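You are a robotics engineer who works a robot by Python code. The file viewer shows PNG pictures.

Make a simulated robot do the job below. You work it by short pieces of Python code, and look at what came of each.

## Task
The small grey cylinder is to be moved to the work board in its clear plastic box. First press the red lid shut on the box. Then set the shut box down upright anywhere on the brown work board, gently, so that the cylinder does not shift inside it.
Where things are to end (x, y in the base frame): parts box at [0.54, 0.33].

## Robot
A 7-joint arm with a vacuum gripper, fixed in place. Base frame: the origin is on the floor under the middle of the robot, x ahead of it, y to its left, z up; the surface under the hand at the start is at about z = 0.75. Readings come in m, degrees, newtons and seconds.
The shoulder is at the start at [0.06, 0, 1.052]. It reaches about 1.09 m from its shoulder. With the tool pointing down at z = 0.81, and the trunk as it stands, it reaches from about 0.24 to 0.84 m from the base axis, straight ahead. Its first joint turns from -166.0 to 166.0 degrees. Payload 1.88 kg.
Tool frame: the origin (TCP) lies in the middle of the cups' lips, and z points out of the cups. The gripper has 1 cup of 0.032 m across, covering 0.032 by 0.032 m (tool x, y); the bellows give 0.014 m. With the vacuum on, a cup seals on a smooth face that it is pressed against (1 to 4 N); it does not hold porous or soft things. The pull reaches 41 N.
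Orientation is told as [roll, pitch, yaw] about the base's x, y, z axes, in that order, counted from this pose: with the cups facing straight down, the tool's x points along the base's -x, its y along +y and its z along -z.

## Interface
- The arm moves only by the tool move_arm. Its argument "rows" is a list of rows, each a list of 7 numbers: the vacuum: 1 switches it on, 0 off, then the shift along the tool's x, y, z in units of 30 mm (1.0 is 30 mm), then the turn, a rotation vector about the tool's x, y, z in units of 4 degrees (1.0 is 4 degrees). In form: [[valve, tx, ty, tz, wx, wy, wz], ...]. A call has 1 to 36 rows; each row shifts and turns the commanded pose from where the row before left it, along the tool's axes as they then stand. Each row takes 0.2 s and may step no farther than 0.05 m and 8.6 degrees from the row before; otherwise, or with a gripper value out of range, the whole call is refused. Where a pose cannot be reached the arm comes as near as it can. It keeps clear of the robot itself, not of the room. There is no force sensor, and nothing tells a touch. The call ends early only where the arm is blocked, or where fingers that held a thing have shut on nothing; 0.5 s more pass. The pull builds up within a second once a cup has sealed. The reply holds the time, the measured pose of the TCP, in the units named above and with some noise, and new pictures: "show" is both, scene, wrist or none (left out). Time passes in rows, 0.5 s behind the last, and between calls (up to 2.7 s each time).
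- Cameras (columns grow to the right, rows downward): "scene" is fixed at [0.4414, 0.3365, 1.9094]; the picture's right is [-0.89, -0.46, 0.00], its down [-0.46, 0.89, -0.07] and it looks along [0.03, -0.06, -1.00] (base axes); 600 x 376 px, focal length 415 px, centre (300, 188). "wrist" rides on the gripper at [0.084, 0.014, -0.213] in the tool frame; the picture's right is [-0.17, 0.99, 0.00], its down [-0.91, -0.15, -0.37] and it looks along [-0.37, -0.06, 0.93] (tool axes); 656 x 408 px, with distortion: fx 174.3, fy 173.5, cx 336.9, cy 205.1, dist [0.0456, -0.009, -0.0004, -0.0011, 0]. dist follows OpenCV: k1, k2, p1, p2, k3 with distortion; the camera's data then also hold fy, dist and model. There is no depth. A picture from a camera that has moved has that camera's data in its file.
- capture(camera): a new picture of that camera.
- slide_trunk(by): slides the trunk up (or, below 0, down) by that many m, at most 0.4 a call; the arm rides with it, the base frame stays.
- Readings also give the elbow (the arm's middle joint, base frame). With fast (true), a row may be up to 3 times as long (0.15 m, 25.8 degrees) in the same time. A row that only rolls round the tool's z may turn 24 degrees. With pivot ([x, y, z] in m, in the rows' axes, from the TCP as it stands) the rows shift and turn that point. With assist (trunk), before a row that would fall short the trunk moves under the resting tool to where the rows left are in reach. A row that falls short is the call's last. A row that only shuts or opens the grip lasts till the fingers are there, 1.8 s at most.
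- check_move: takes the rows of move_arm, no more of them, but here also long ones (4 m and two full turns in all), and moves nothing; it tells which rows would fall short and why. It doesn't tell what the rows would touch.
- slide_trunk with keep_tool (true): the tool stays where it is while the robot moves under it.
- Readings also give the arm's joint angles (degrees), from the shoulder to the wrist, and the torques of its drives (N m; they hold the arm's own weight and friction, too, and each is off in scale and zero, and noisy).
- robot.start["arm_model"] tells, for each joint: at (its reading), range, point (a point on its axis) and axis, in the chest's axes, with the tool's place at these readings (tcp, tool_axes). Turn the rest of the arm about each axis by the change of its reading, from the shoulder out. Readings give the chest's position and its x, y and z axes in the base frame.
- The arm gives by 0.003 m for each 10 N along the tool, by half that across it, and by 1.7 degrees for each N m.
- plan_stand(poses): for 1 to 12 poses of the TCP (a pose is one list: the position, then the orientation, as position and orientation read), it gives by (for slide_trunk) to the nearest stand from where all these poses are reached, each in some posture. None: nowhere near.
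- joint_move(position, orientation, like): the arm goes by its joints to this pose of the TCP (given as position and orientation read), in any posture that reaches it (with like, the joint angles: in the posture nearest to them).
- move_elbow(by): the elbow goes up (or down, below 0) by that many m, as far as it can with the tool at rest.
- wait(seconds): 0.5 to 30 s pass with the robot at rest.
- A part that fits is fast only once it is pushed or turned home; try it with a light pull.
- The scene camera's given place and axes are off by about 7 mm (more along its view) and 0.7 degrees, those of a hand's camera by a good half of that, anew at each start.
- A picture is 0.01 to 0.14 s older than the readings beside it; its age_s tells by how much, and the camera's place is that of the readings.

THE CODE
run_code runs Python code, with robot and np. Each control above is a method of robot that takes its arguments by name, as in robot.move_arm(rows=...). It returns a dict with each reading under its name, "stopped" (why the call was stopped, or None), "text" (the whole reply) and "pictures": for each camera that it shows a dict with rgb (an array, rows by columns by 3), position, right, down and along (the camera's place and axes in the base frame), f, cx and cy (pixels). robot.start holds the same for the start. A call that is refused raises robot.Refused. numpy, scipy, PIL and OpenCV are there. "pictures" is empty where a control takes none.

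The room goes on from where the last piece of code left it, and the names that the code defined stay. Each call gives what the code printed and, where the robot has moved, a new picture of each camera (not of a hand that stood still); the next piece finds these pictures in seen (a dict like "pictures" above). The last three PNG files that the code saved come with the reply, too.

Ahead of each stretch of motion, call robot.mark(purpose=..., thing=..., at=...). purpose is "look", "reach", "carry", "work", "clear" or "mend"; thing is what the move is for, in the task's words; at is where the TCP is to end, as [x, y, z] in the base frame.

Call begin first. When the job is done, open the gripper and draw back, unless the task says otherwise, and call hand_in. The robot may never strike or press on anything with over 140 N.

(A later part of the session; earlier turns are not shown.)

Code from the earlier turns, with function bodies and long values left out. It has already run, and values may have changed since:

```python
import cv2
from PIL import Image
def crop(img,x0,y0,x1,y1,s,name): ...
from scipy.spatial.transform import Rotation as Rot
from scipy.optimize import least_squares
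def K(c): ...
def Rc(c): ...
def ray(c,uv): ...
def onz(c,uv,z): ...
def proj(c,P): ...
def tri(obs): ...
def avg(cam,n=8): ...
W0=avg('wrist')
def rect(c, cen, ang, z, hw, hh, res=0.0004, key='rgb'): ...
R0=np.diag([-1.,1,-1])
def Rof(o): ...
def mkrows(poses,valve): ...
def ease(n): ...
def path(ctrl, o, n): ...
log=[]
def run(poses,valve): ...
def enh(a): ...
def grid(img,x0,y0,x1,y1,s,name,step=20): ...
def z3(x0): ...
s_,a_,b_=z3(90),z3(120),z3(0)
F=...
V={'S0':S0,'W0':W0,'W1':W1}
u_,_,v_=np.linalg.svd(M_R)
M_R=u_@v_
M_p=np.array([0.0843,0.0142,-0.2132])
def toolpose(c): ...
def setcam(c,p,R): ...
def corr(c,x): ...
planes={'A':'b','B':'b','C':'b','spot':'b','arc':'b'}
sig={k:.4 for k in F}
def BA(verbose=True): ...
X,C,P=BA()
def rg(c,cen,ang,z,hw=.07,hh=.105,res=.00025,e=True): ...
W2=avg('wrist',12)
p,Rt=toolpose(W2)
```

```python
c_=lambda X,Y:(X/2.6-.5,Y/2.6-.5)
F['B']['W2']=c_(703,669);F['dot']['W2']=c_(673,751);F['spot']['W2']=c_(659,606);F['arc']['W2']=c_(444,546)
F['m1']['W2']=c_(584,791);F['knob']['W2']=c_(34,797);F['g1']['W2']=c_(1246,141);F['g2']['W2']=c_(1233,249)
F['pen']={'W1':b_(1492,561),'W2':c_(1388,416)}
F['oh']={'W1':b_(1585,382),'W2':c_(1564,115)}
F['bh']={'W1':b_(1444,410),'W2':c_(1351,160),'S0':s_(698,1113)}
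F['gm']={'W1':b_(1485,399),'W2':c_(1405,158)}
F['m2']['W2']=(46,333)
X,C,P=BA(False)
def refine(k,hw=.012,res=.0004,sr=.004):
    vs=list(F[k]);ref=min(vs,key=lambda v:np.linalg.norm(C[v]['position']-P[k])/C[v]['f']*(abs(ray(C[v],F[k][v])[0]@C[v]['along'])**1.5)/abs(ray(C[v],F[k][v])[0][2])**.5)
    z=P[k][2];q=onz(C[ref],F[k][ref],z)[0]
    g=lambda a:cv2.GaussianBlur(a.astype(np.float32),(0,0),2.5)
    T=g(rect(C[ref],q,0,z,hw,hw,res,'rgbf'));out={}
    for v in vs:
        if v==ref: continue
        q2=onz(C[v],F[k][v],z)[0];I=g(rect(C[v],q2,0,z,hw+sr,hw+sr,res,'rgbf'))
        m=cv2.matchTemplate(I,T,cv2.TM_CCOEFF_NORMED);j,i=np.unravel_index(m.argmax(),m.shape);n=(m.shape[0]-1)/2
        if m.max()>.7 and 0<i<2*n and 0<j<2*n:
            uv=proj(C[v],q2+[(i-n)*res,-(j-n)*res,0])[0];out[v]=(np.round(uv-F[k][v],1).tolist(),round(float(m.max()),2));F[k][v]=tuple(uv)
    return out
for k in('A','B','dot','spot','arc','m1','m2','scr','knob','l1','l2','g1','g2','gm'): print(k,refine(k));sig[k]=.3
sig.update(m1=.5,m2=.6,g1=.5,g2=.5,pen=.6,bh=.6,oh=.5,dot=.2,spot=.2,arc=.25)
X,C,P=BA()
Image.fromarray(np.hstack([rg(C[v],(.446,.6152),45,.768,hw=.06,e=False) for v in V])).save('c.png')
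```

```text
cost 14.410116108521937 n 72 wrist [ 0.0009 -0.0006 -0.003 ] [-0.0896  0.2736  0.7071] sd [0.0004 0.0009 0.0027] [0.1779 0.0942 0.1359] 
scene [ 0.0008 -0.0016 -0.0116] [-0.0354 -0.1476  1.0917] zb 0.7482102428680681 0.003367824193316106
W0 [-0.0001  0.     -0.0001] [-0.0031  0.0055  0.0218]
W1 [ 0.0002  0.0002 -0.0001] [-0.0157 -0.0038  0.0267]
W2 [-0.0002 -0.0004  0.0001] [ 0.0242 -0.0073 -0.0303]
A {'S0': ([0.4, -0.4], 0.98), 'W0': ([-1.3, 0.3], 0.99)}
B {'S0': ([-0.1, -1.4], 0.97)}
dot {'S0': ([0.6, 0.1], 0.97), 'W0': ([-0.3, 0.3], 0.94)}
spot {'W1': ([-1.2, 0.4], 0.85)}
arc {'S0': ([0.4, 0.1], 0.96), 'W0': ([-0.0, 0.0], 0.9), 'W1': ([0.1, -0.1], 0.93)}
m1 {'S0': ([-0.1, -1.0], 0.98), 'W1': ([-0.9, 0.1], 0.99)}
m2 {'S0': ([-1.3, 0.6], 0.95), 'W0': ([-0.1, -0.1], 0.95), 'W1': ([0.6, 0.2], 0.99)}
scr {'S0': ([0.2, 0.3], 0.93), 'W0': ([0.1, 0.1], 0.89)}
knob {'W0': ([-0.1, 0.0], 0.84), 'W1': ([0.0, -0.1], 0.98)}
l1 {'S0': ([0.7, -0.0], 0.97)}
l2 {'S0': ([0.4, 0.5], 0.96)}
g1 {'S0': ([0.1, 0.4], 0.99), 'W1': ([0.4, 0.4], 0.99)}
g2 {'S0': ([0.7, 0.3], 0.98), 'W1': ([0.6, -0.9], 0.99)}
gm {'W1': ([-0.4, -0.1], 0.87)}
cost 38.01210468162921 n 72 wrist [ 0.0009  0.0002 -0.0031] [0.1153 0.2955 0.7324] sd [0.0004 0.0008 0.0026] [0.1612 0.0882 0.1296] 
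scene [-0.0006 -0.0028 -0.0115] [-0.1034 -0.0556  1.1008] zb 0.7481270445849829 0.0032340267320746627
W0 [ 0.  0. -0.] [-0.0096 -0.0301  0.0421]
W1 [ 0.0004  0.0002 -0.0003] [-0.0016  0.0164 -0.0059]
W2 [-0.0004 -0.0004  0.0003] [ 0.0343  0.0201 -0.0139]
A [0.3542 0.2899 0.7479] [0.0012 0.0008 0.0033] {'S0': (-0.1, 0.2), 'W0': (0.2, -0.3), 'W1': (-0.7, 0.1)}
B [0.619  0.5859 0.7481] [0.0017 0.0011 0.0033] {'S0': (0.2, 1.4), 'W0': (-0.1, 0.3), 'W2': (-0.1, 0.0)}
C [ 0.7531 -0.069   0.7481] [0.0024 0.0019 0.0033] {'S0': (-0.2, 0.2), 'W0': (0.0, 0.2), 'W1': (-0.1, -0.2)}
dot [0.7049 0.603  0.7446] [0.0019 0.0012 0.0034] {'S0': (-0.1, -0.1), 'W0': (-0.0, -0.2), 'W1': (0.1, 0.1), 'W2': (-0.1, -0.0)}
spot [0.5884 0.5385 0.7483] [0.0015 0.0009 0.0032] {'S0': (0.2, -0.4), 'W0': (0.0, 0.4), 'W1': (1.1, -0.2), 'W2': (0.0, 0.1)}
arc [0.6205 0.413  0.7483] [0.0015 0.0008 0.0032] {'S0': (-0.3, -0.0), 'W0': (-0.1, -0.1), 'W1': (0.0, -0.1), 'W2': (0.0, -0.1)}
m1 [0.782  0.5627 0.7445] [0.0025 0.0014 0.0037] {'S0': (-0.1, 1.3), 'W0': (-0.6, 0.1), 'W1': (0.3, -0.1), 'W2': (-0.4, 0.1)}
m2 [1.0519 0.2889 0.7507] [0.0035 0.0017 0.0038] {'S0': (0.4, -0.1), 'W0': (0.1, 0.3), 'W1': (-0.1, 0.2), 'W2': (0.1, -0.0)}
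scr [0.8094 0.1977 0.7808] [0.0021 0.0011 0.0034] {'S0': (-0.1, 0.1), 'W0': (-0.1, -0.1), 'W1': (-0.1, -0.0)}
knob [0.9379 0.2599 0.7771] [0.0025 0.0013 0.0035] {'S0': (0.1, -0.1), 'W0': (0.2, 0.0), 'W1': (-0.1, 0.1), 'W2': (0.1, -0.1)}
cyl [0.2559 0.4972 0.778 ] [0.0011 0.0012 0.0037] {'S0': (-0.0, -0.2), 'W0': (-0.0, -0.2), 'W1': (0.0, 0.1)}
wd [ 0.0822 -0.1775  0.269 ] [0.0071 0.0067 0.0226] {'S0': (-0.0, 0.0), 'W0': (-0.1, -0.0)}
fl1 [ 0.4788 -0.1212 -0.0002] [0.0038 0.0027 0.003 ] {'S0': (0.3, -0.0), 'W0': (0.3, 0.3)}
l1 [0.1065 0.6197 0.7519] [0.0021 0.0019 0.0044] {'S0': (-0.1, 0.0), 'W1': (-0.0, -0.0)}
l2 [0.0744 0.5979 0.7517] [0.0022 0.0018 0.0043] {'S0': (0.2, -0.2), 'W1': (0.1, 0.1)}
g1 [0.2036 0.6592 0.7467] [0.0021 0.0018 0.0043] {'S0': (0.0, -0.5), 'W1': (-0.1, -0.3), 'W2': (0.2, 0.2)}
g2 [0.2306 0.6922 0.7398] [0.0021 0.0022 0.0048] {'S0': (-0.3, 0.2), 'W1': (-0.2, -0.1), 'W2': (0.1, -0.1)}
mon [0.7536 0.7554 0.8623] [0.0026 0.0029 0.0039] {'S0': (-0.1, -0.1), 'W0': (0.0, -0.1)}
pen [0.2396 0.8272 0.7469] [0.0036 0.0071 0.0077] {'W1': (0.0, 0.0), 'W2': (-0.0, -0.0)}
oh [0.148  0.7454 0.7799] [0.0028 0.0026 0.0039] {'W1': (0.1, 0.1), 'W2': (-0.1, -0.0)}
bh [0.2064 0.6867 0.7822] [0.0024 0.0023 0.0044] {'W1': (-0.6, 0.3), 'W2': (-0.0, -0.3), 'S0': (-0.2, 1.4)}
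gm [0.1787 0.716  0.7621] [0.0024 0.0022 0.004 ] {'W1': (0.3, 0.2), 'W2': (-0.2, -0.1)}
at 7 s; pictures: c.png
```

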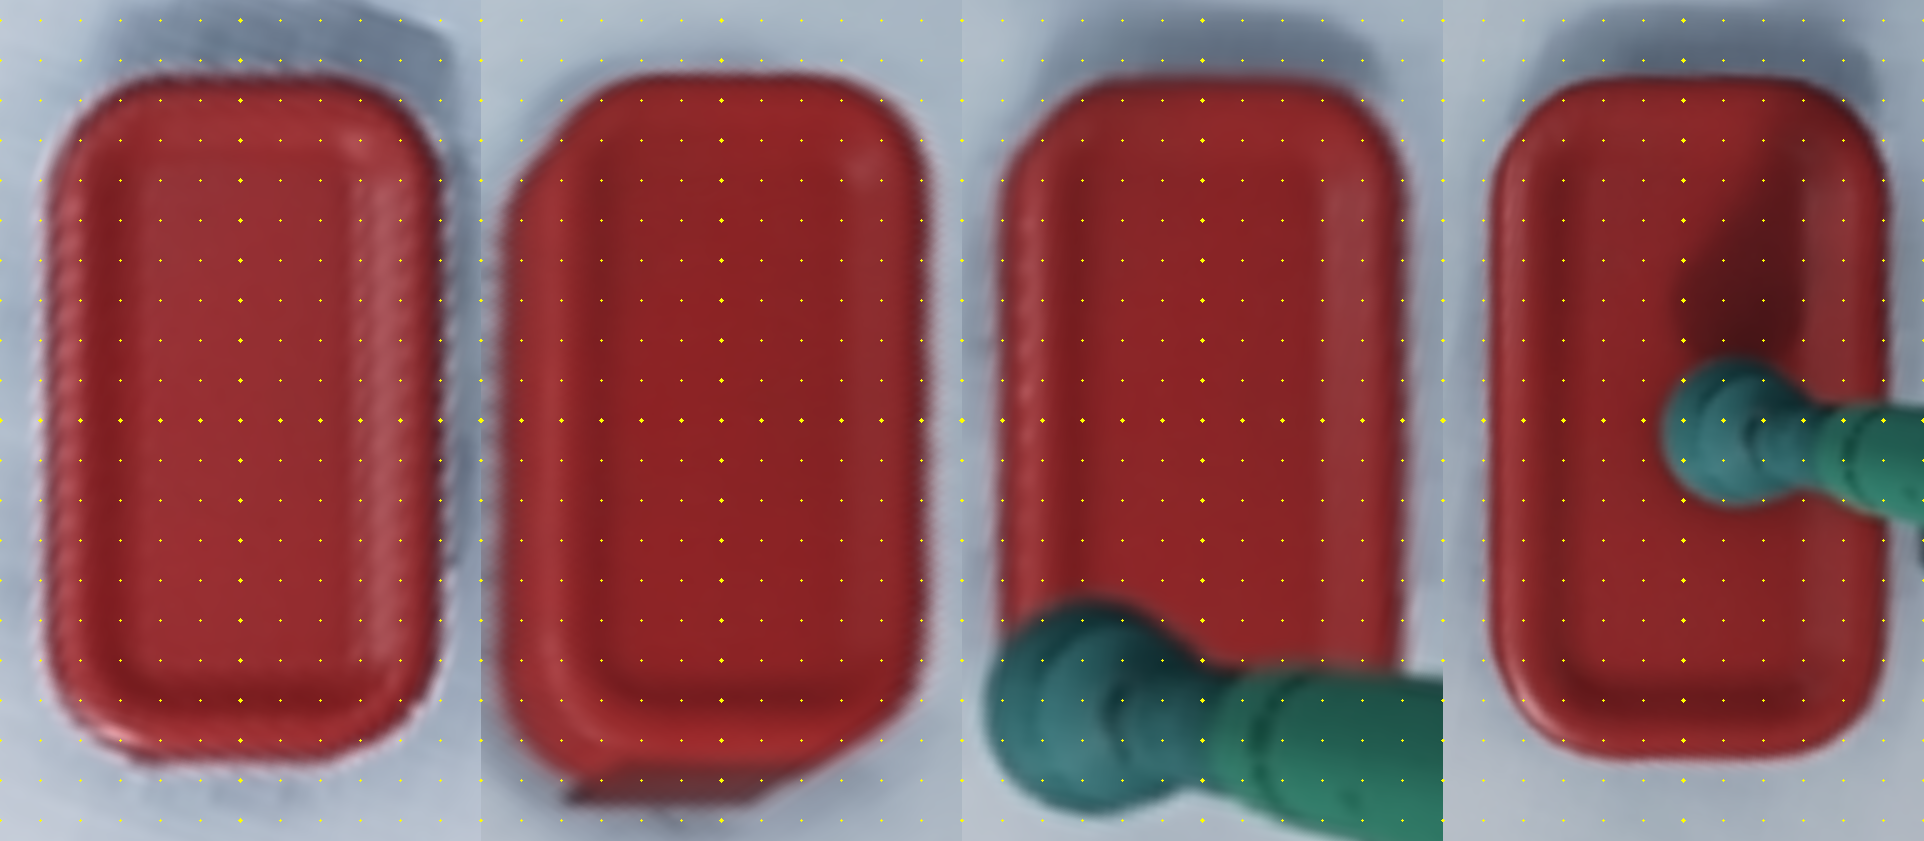

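```python
robot.mark(purpose='reach',thing='red lid',at=[0.446,0.616,0.762])
ps=path([(0.4458,0.616,0.762)],[0,0,45],6);ps+=[ps[-1]]*2
r=run(ps,[0,0,0,1,1,1,1,1])
W3=avg('wrist',12);C['W3']=corr(W3,X[:6])
def tp(c):
    p,Rt=toolpose(c);print('tool',p,Rot.from_matrix(Rt@R0).as_euler('xyz',degrees=True))
tp(W3)
Image.fromarray(np.hstack([rg(C[v],(.446,.6152),45,.768,e=False) for v in('W2','W3')])).save('c.png')
def side(cs,x0,y0,x1,y1,s,name):
    Image.fromarray(np.hstack([cv2.resize(c['rgb'][y0:y1,x0:x1],None,fx=s,fy=s,interpolation=cv2.INTER_CUBIC) for c in cs])).save(name)
side([W2,W3],305,180,365,240,12,'a.png')
```

```text
cmd [0.4458 0.616  0.762 ] stopped None
time: 8.2
position: [0.4468, 0.6153, 0.7697]
orientation: [-0.1, -0.2, 44.7]
joint angles: [-57.8, 57.8, 7.0, 50.9, -21.4, 75.8, -8.1]
joint torques: [-0.63, 8.12, 8.61, 8.22, 0.6, -0.48, -0.01]
elbow: [0.254, 0.3079, 1.2068]
joints allow a turn about the tool's z of: [180.0, -160.0]
trunk travel left (down, up): [-0.495, 0.095]
chest position: [-0.0009, -0.0007, 1.0518]
chest axes: [[1.0, -0.0001, 0.0009], [0.0001, 1.0, 0.0003], [-0.0009, -0.0003, 1.0]]
tool [0.448  0.6146 0.7709] [-0.0765 -0.2154 44.7067]
at 8 s; pictures: scene, wrist, c.png, a.png
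```

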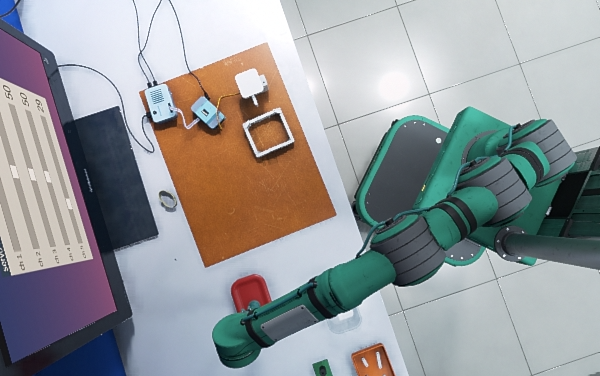

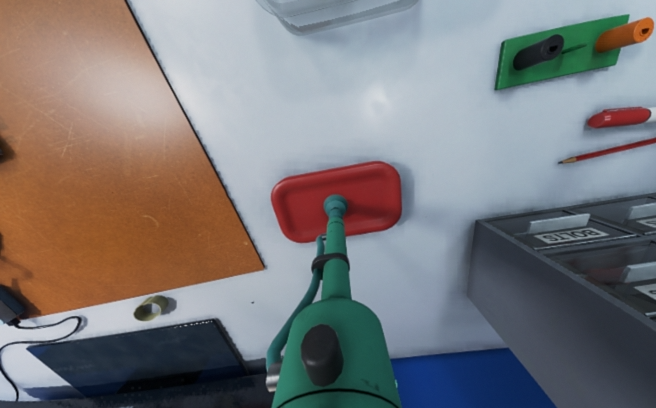

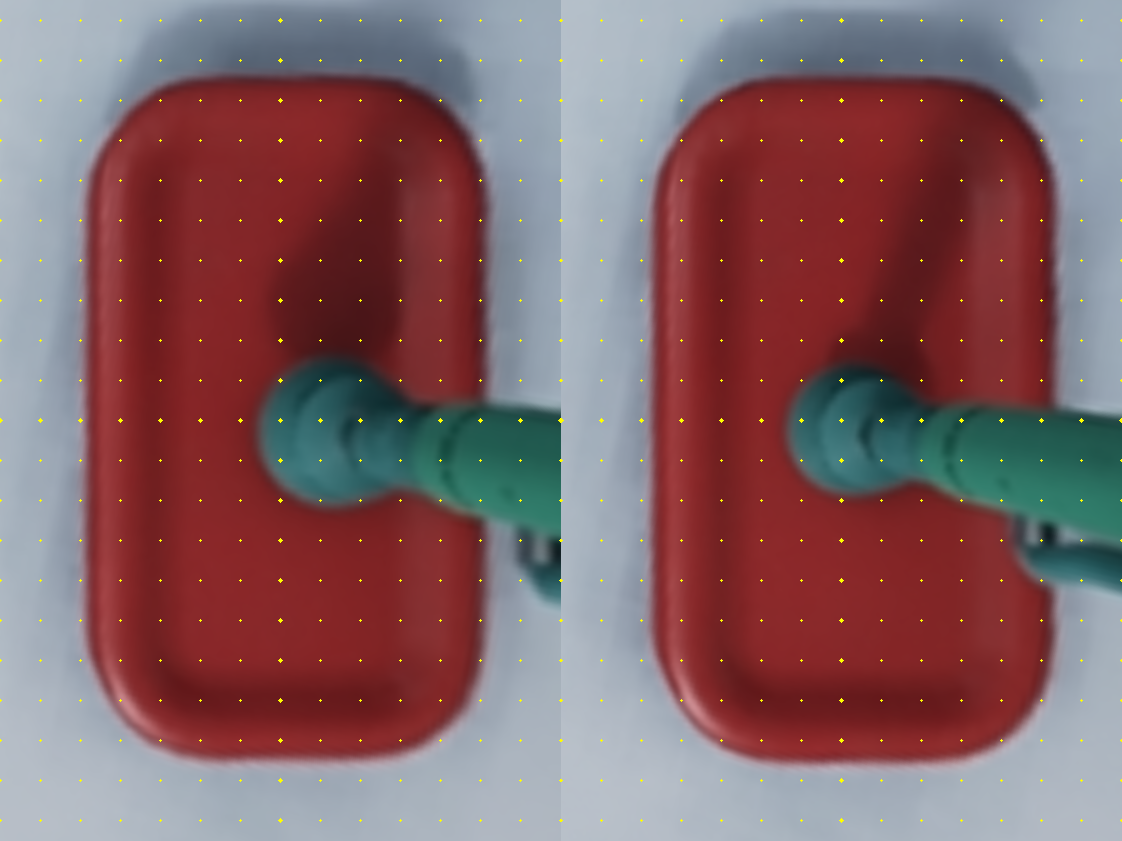

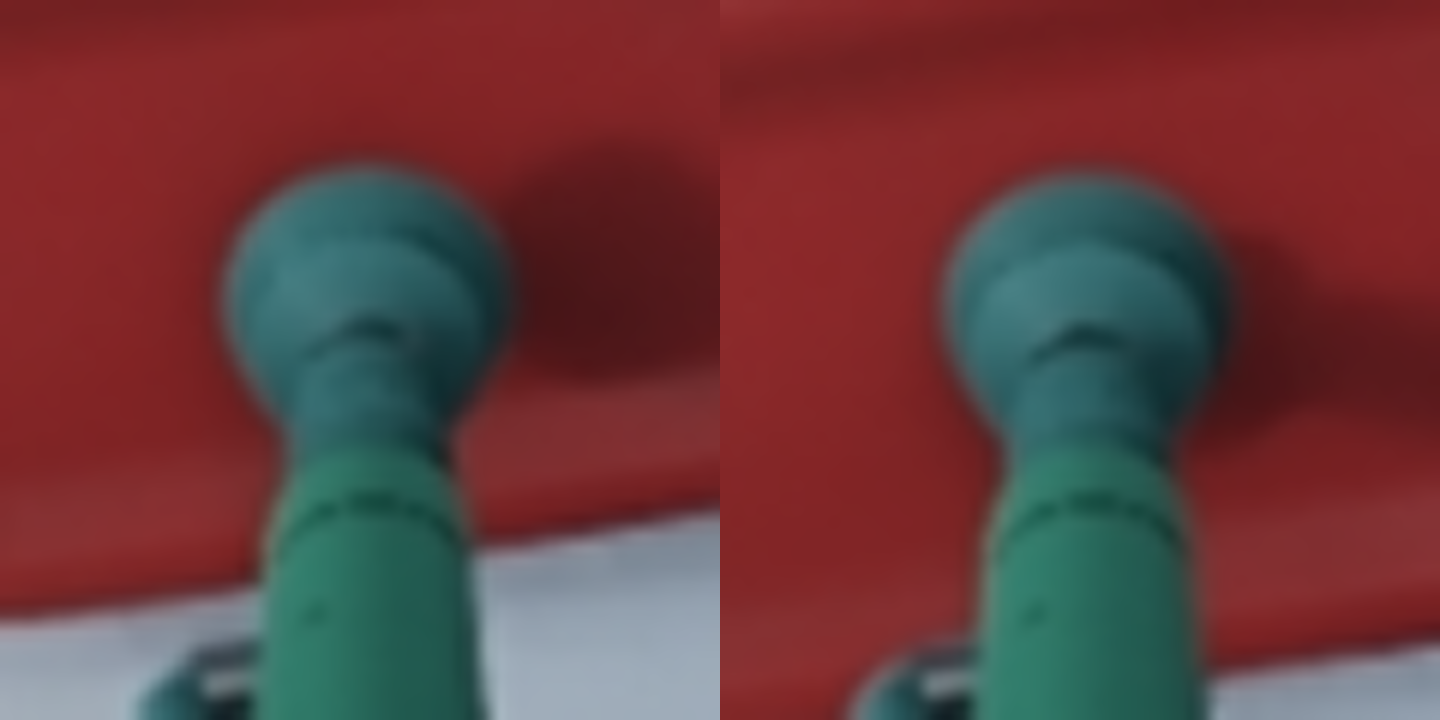

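```python
robot.mark(purpose='carry',thing='red lid',at=[0.254,0.497,0.81])
r=run(path([(0.446,0.616,0.84),(0.43,0.606,0.865),(0.34,0.551,0.865)],[0,0,45],12),1)
W4=avg('wrist',12);C['W4']=corr(W4,X[:6]);tp(W4)
am=robot.start['arm_model']
def jac(q):
    pts=np.array(am['point']);ax=np.array(am['axis']);t=np.array(am['tcp']);d=np.radians(np.array(q)-am['at'])
    for i in range(7):
        R=Rot.from_rotvec(ax[i]*d[i]).as_matrix()
        pts[i+1:]=(pts[i+1:]-pts[i])@R.T+pts[i];ax[i+1:]=ax[i+1:]@R.T;t=R@(t-pts[i])+pts[i]
    return np.cross(ax,t-pts),t
J,t=jac(log[2][1]['joint angles']);print(t,np.linalg.lstsq(J,np.array(log[2][1]['joint torques'])-log[1][1]['joint torques'],rcond=None)[0])
side([W3,W4],260,140,420,260,5,'a.png')
Image.fromarray(np.hstack([rg(C[v],(.254,.497),45,.802) for v in('S0','W1','W4')])).save('b.png')
grid(W4['rgb'],0,0,656,330,2.6,'c.png')
```

```text
cmd [0.34  0.551 0.865] stopped None
time: 11.7
position: [0.3401, 0.5514, 0.8642]
orientation: [-0.2, 0.0, 44.7]
joint angles: [-63.0, 31.0, 14.0, 75.9, -19.3, 69.5, -0.7]
joint torques: [0.66, 2.33, 2.81, 4.51, 0.01, -0.09, -0.07]
elbow: [0.1806, 0.2396, 1.3333]
joints allow a turn about the tool's z of: [170.0, -170.0]
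trunk travel left (down, up): [-0.495, 0.095]
chest position: [0.0001, 0.0014, 1.0519]
chest axes: [[1.0, 0.0, 0.0006], [0.0, 1.0, -0.0004], [-0.0006, 0.0004, 1.0]]
tool [0.3392 0.5517 0.8658] [-0.1532  0.1246 44.6602]
[ 0.4472  0.6136 -0.281 ] [ -0.8787   2.8131 -51.5791]
at 12 s; pictures: scene, wrist, a.png, b.png, c.png
```

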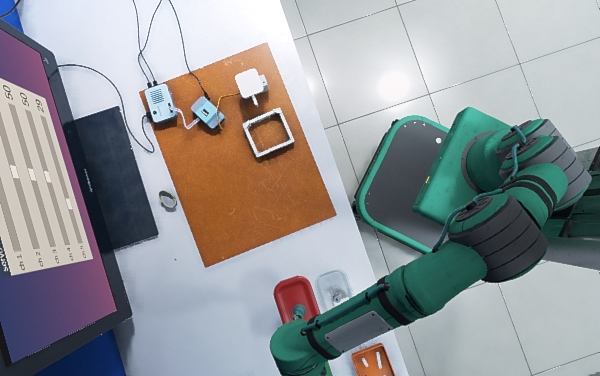

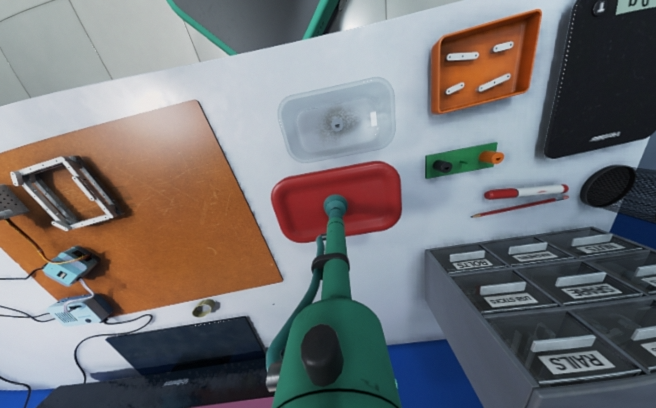

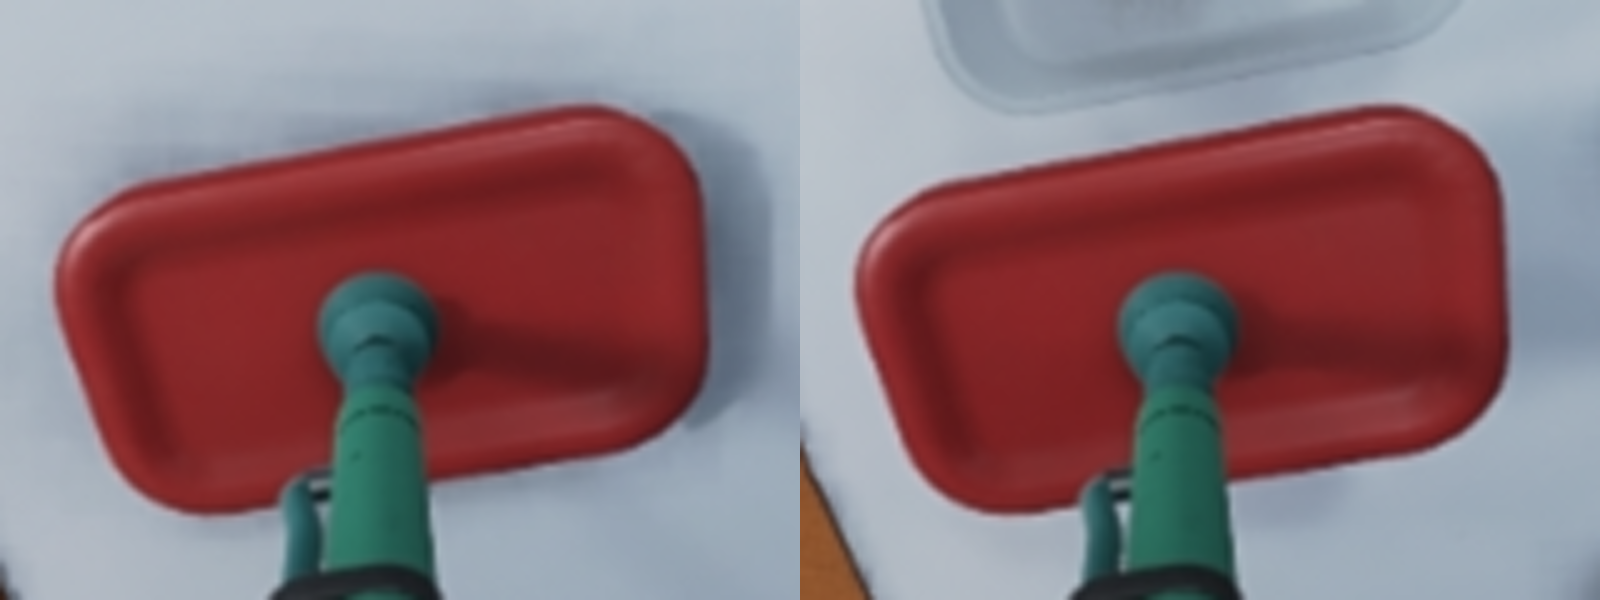

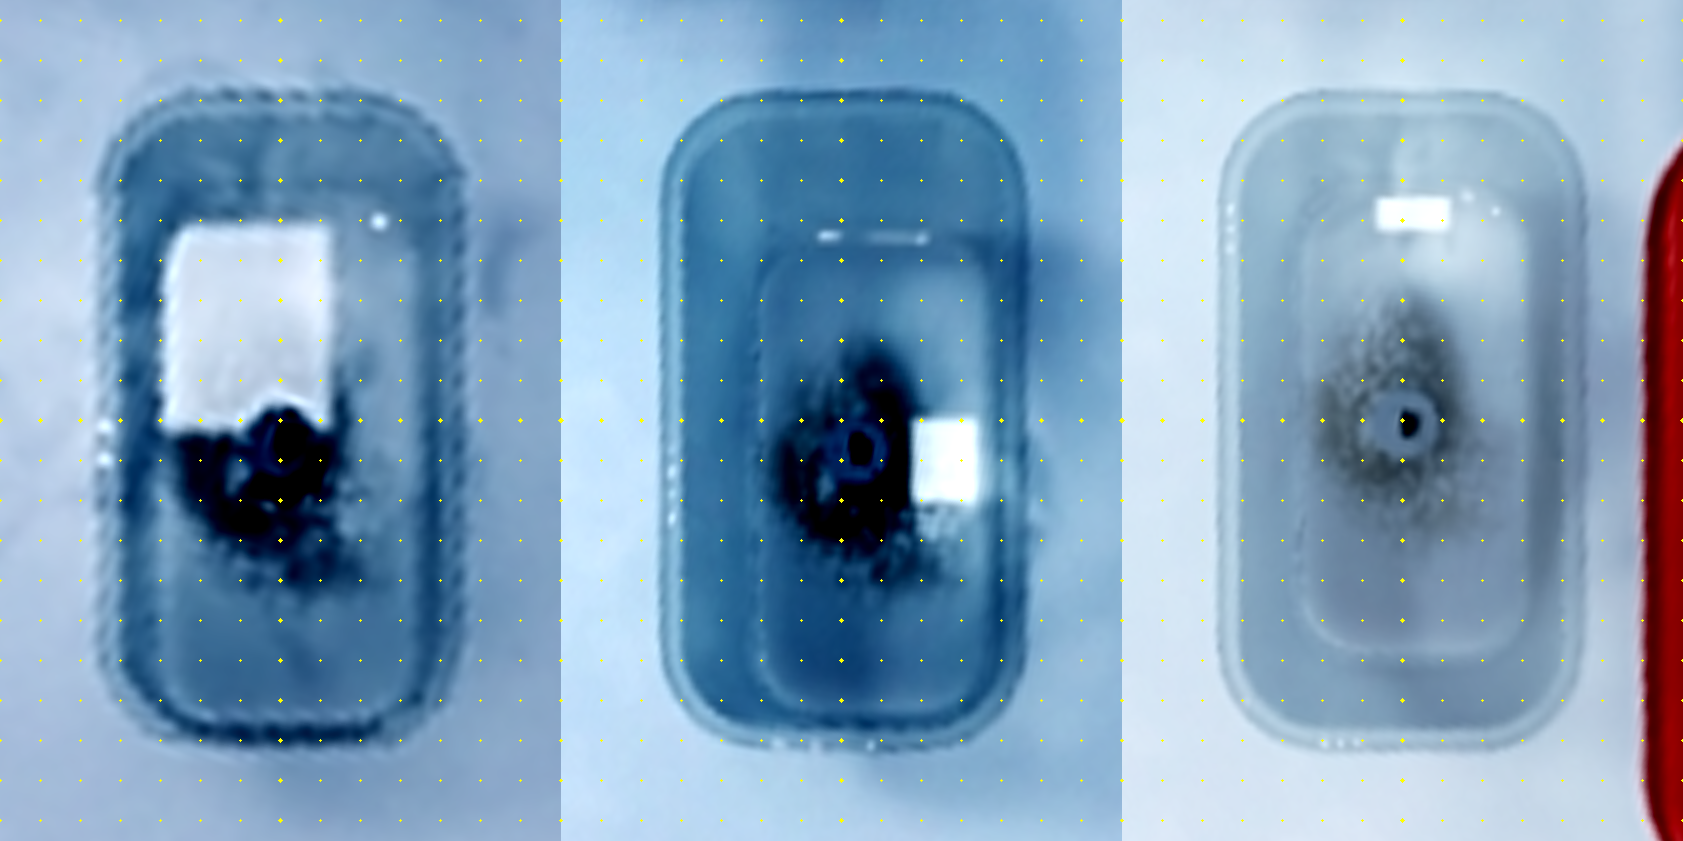

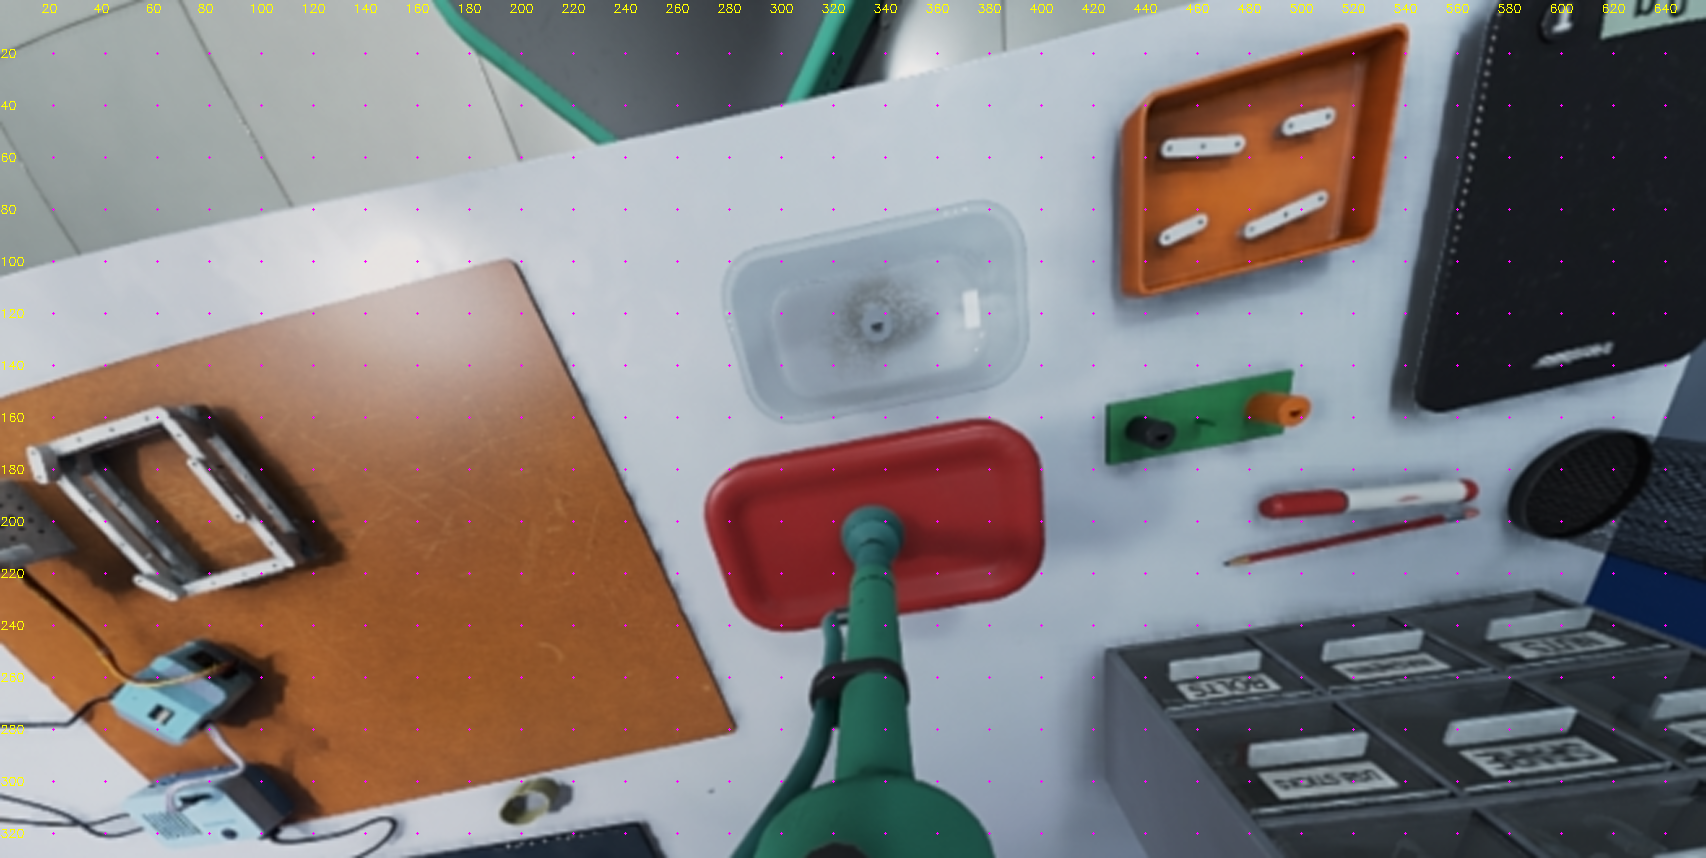

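```python
S4=avg('scene',12)
V['W3']=W3;V['W4']=W4
for k,v in(('B','S0'),('m1','S0'),('spot','W1'),('bh','S0')): F[k].pop(v,None)
def addview(v,keys):
    for k in keys:
        uv=proj(C[v],P[k])[0]
        if 6<uv[0]<650 and 6<uv[1]<400: F[k][v]=tuple(uv)
def match(k,ref,v,hw=.012,res=.0003,sr=.005):
    z=P[k][2];q=onz(C[ref],F[k][ref],z)[0]
    g=lambda a:cv2.GaussianBlur(a.astype(np.float32),(0,0),2.5)
    T=g(rect(C[ref],q,0,z,hw,hw,res,'rgbf'));I=g(rect(C[v],q,0,z,hw+sr+1e-4,hw+sr+1e-4,res,'rgbf'))
    m=cv2.matchTemplate(I,T,cv2.TM_CCOEFF_NORMED);j,i=np.unravel_index(m.argmax(),m.shape);n=(m.shape[0]-1)/2
    if m.max()>.8 and 0<i<2*n and 0<j<2*n:
        F[k][v]=tuple(proj(C[v],q+[(i-n)*res,-(j-n)*res,0])[0]);return round((i-n)*res,4),round(-(j-n)*res,4),round(float(m.max()),2)
for k in('B','dot','spot','arc','m1','m2','g1','g2','pen','oh','bh','gm'):
    print(k,match(k,'W2','W3'),match(k,'W2','W4'))
for k in('A','scr','knob','l1','l2'): print(k,match(k,'W1','W4'))
print(match('cyl','W1','W4',hw=.006))
X,C,P=BA(False);C['S4']=corr(S4,X[6:12])
def truetool(v):
    i=[w for w in V if w[0]=='W'].index(v);return toolpose(corr(V[v],X[13+6*i:19+6*i]))
for v in('W2','W3','W4'):
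    p,Rt=truetool(v);print(v,p,Rot.from_matrix(Rt@R0).as_euler('xyz',degrees=True))
def sdf(q,m):
    a=np.radians(m[2]);d=q[:,:2]-m[:2];u=np.abs(np.c_[d@[np.cos(a),np.sin(a)],d@[-np.sin(a),np.cos(a)]])-(np.array(m[3:5])-m[5])
    return np.linalg.norm(np.maximum(u,0),axis=1)+np.minimum(u.max(1),0)-m[5]
def fitlid(c,cen,z,ang=45):
    res=.00025;a=rect(c,cen,ang,z,.07,.105,res,'rgbf');red=a[...,0]-a[...,1]
    m=(red>38).astype(np.uint8);cs=max(cv2.findContours(m,cv2.RETR_EXTERNAL,cv2.CHAIN_APPROX_NONE)[0],key=len)[:,0].astype(float)
    u=cs[:,0]*res-.07;v=.105-cs[:,1]*res;t=np.radians(ang);q=np.c_[cen[0]+u*np.cos(t)-v*np.sin(t),cen[1]+u*np.sin(t)+v*np.cos(t)]
    m0=np.array([cen[0],cen[1],ang,.05,.086,.028]);q=q[np.abs(sdf(q,m0))<.006]
    return least_squares(lambda m:sdf(q,m)/.0004,m0,loss='cauchy',x_scale=[.001,.001,1,.001,.001,.001]).x
ex=np.array([.7071,.7071]);ey=np.array([-.7071,.7071])
for z in(.765,.768,.771):
    for v in('S0','W1','W2','W3'):
        m=fitlid(C[v],(.4465,.616),z);d=m[:2]-truetool('W3')[0][:2];print(z,v,m,round(d@ex*1e3,1),round(d@ey*1e3,1))
    dz=truetool('W4')[0][2]-truetool('W3')[0][2]
    for v in('S4','W4'):
        m=fitlid(C[v],(.339,.553),z+dz);d=m[:2]-truetool('W4')[0][:2];print(z,v,m,round(d@ex*1e3,1),round(d@ey*1e3,1))
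Image.fromarray(np.hstack([rg(C[v],(.254,.497),45,.802,hw=.058) for v in('S0','W0','W1','W4')])).save('b.png')
crop(S4['rgb'],260,260,370,350,10,'a.png')
```

```text
B (np.float64(0.0015), np.float64(0.0003), 0.99) (np.float64(-0.0012), np.float64(-0.0018), 0.99)
dot (np.float64(0.0024), np.float64(0.0003), 0.99) (np.float64(-0.0021), np.float64(-0.0009), 0.97)
spot (np.float64(0.0018), np.float64(0.0003), 0.99) (np.float64(-0.0006), np.float64(-0.0009), 0.99)
arc (np.float64(0.0021), np.float64(-0.0006), 0.99) (np.float64(-0.0012), np.float64(-0.0003), 0.92)
m1 (np.float64(0.0021), np.float64(-0.0003), 0.99) (np.float64(-0.0009), np.float64(-0.0006), 1.0)
m2 (np.float64(0.0039), np.float64(-0.0012), 1.0) (np.float64(-0.0033), np.float64(-0.0009), 0.99)
g1 (np.float64(0.0009), np.float64(-0.0003), 1.0) (np.float64(-0.0003), np.float64(0.0003), 0.99)
g2 (np.float64(0.0006), np.float64(0.0003), 1.0) (np.float64(0.0012), np.float64(0.0009), 0.99)
pen (np.float64(0.0015), np.float64(0.0003), 0.98) (np.float64(0.0), np.float64(-0.0006), 0.98)
oh (np.float64(0.0027), np.float64(-0.0012), 0.8) (np.float64(-0.0012), np.float64(-0.0003), 0.96)
bh (np.float64(0.0012), np.float64(0.0003), 0.98) None
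gm (np.float64(-0.0003), np.float64(0.0009), 0.92) (np.float64(-0.0036), np.float64(-0.0), 0.81)
A (np.float64(-0.0018), np.float64(0.0003), 0.9)
scr (np.float64(-0.0009), np.float64(-0.0009), 0.97)
knob (np.float64(-0.0009), np.float64(-0.0006), 0.99)
l1 (np.float64(-0.0006), np.float64(-0.0003), 0.99)
l2 (np.float64(-0.0006), np.float64(-0.0006), 1.0)
(np.float64(-0.0009), np.float64(-0.0006), 0.98)
cost 45.630516963810564 n 122 wrist [ 0.0009  0.0005 -0.0034] [0.1863 0.2985 0.747 ] sd [0.0003 0.0007 0.0026] [0.1379 0.0821 0.1184] 
scene [-0.0009 -0.0024 -0.0106] [-0.0734 -0.0321  1.1162] zb 0.7485295349595709 0.0030927791106753325
W0 [ 0.  0. -0.] [-0.0211 -0.0405  0.0295]
W1 [ 0.0002  0.0001 -0.0007] [-0.0132  0.0227 -0.0186]
W2 [-0.0002 -0.0002  0.0002] [ 0.057  -0.0111  0.0105]
W3 [ 0.0002 -0.0007  0.0003] [0.0555 0.033  0.0524]
W4 [-0.0002  0.0006  0.    ] [-0.0479 -0.0006 -0.0513]
W2 [0.4464 0.6152 0.8011] [-0.0852 -0.0148 44.7121]
W3 [0.4472 0.6144 0.7703] [-0.0177 -0.169  44.6705]
W4 [0.34   0.552  0.8661] [-0.1806  0.0807 44.7077]
0.765 S0 [ 0.4465  0.6159 44.6137  0.0492  0.0858  0.0323] 0.6 1.5
0.765 W1 [ 0.4441  0.6185 44.9121  0.0512  0.0828  0.0308] 0.7 5.1
0.765 W2 [ 0.4475  0.6167 44.8252  0.0503  0.0863  0.0326] 1.9 1.4
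0.765 W3 [ 0.4482  0.6174 44.7711  0.0506  0.0866  0.0331] 2.9 1.4
0.765 S4 [ 0.3176  0.5768 44.5171  0.0481  0.1182  0.0318] 1.8 33.3
0.765 W4 [ 0.341   0.5549 44.8374  0.0504  0.0864  0.033 ] 2.8 1.3
0.768 S0 [ 0.4465  0.6151 44.6275  0.0491  0.0856  0.0322] 0.1 1.0
0.768 W1 [ 0.4438  0.6167 44.8981  0.0507  0.0829  0.0306] -0.7 4.0
0.768 W2 [ 0.4467  0.6162 44.8437  0.0497  0.0853  0.0322] 0.9 1.6
0.768 W3 [ 0.4472  0.6167 44.7835  0.0499  0.0854  0.0326] 1.7 1.6
0.768 S4 [ 0.3177  0.5764 44.5298  0.0479  0.1184  0.0318] 1.5 33.1
0.768 W4 [ 0.3401  0.5542 44.8427  0.0497  0.0852  0.0325] 1.7 1.5
0.771 S0 [ 0.4465  0.6144 44.6252  0.049   0.0854  0.0321] -0.4 0.5
0.771 W1 [ 0.4434  0.6152 44.8958  0.0503  0.0826  0.0305] -2.1 3.2
0.771 W2 [ 0.4458  0.6155 44.8338  0.0491  0.0843  0.0318] -0.1 1.8
0.771 W3 [ 0.4462  0.616  44.7695  0.0492  0.0842  0.0322] 0.5 1.8
0.771 S4 [ 0.3176  0.5761 44.5251  0.0478  0.1185  0.0316] 1.3 32.9
0.771 W4 [ 0.3391  0.5535 44.8419  0.049   0.0841  0.0321] 0.5 1.7
at 12 s; pictures: b.png, a.png
```

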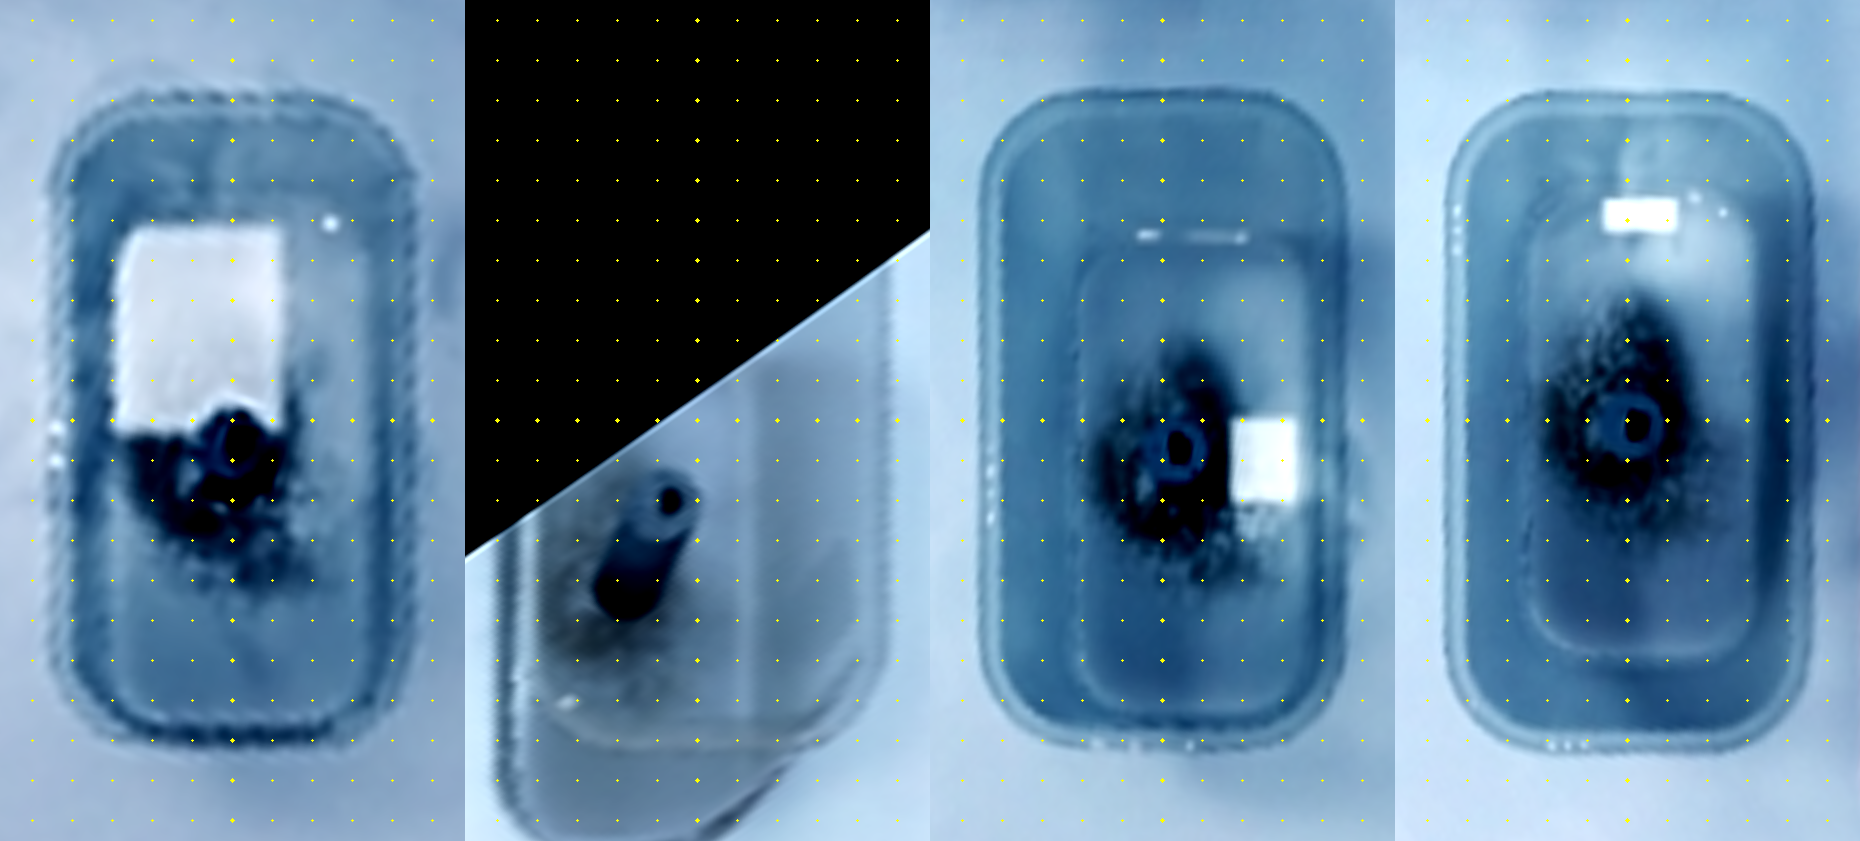

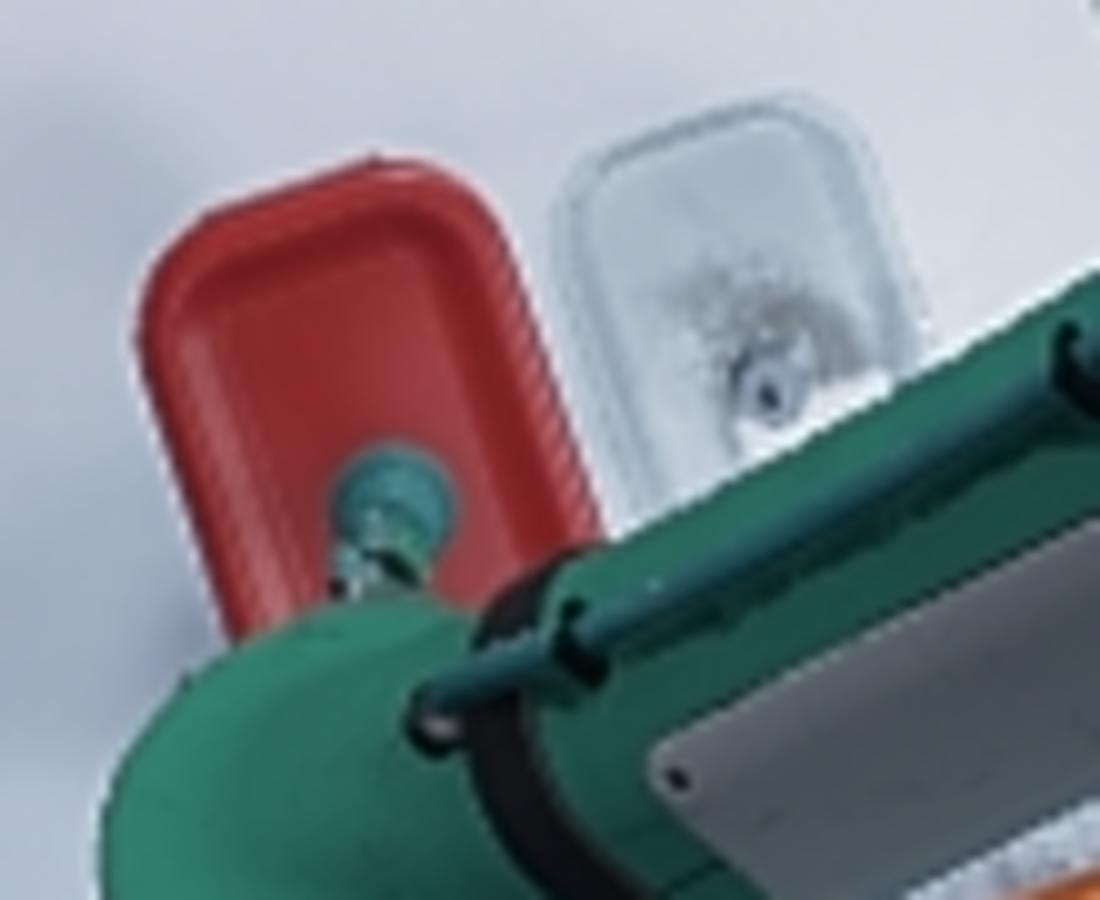

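```python
robot.mark(purpose='carry',thing='red lid',at=[0.2546,0.4954,0.838])
r=run(path([(0.262,0.500,0.868),(0.2541,0.4953,0.838)],[0,0,45.05],8),1)
W5=avg('wrist',12);C['W5']=corr(W5,X[:6]);tp(W5);V['W5']=W5
for k in('A','arc','g1','g2','pen','oh','l1','l2','scr','m2','m1','spot'): print(k,match(k,'W4','W5'))
X,C,P=BA(False)
p,Rt=truetool('W5');print(p,Rot.from_matrix(Rt@R0).as_euler('xyz',degrees=True))
print(fitlid(C['W5'],(.254,.497),p[2]-.0005))
Image.fromarray(np.hstack([rg(C[v],(.254,.497),45,.802,e=False) for v in('W4','W5')]+[rg(C['W5'],(.254,.497),45,p[2],e=False)])).save('b.png')
crop(W5['rgb'],260,130,420,260,7,'a.png')
```

```text
cmd [0.2541 0.4953 0.838 ] stopped None
time: 13.7
position: [0.2543, 0.4953, 0.838]
orientation: [-0.2, 0.0, 44.7]
joint angles: [-68.5, 18.4, 21.3, 91.7, -15.3, 56.9, 8.8]
joint torques: [0.68, 2.89, 2.39, 4.04, 0.03, -0.05, -0.07]
elbow: [0.1417, 0.2042, 1.3664]
joints allow a turn about the tool's z of: [160.0, -180.0]
trunk travel left (down, up): [-0.495, 0.095]
chest position: [0.0001, 0.0013, 1.0519]
chest axes: [[1.0, 0.0, 0.0006], [0.0, 1.0, -0.0003], [-0.0006, 0.0003, 1.0]]
tool [0.2543 0.496  0.8385] [-0.1585  0.0205 44.7086]
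A (np.float64(-0.0003), np.float64(0.0003), 0.97)
arc (np.float64(-0.0006), np.float64(0.0006), 0.98)
g1 (np.float64(-0.0009), np.float64(-0.0), 0.98)
g2 (np.float64(0.0012), np.float64(0.0012), 0.99)
pen (np.float64(0.0), np.float64(0.0006), 0.99)
oh (np.float64(-0.0006), np.float64(0.0006), 0.92)
l1 (np.float64(0.0003), np.float64(0.0009), 0.97)
l2 (np.float64(0.0009), np.float64(0.0006), 0.99)
scr (np.float64(-0.0015), np.float64(0.0009), 0.98)
m2 (np.float64(-0.0021), np.float64(0.0003), 0.99)
m1 (np.float64(-0.0006), np.float64(-0.0003), 0.99)
spot (np.float64(-0.0009), np.float64(0.0003), 0.99)
cost 49.37327792407323 n 146 wrist [ 0.0009  0.0006 -0.0034] [0.1977 0.2887 0.7654] sd [0.0003 0.0007 0.0025] [0.1156 0.0802 0.1061] 
scene [-0.001  -0.002  -0.0105] [-0.0512 -0.0268  1.1474] zb 0.7482125151030408 0.002884399225702871
W0 [-0.  0. -0.] [-0.0222 -0.0505  0.028 ]
W1 [ 0.0002  0.0001 -0.0006] [-0.0213  0.0294 -0.0077]
W2 [-0.0002 -0.0002  0.0002] [ 0.0548 -0.0021  0.0165]
W3 [ 0.0002 -0.0007  0.0003] [0.055  0.0431 0.0613]
W4 [-0.0002  0.0006  0.0002] [-0.0607  0.0038 -0.04  ]
W5 [-0.0001 -0.     -0.0003] [ 0.0186 -0.026  -0.0317]
[0.2543 0.4958 0.8387] [-0.1909  0.0449 44.7281]
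[ 0.2537  0.4976 44.8143  0.0493  0.0845  0.032 ]
at 14 s; pictures: scene, wrist, b.png, a.png
```

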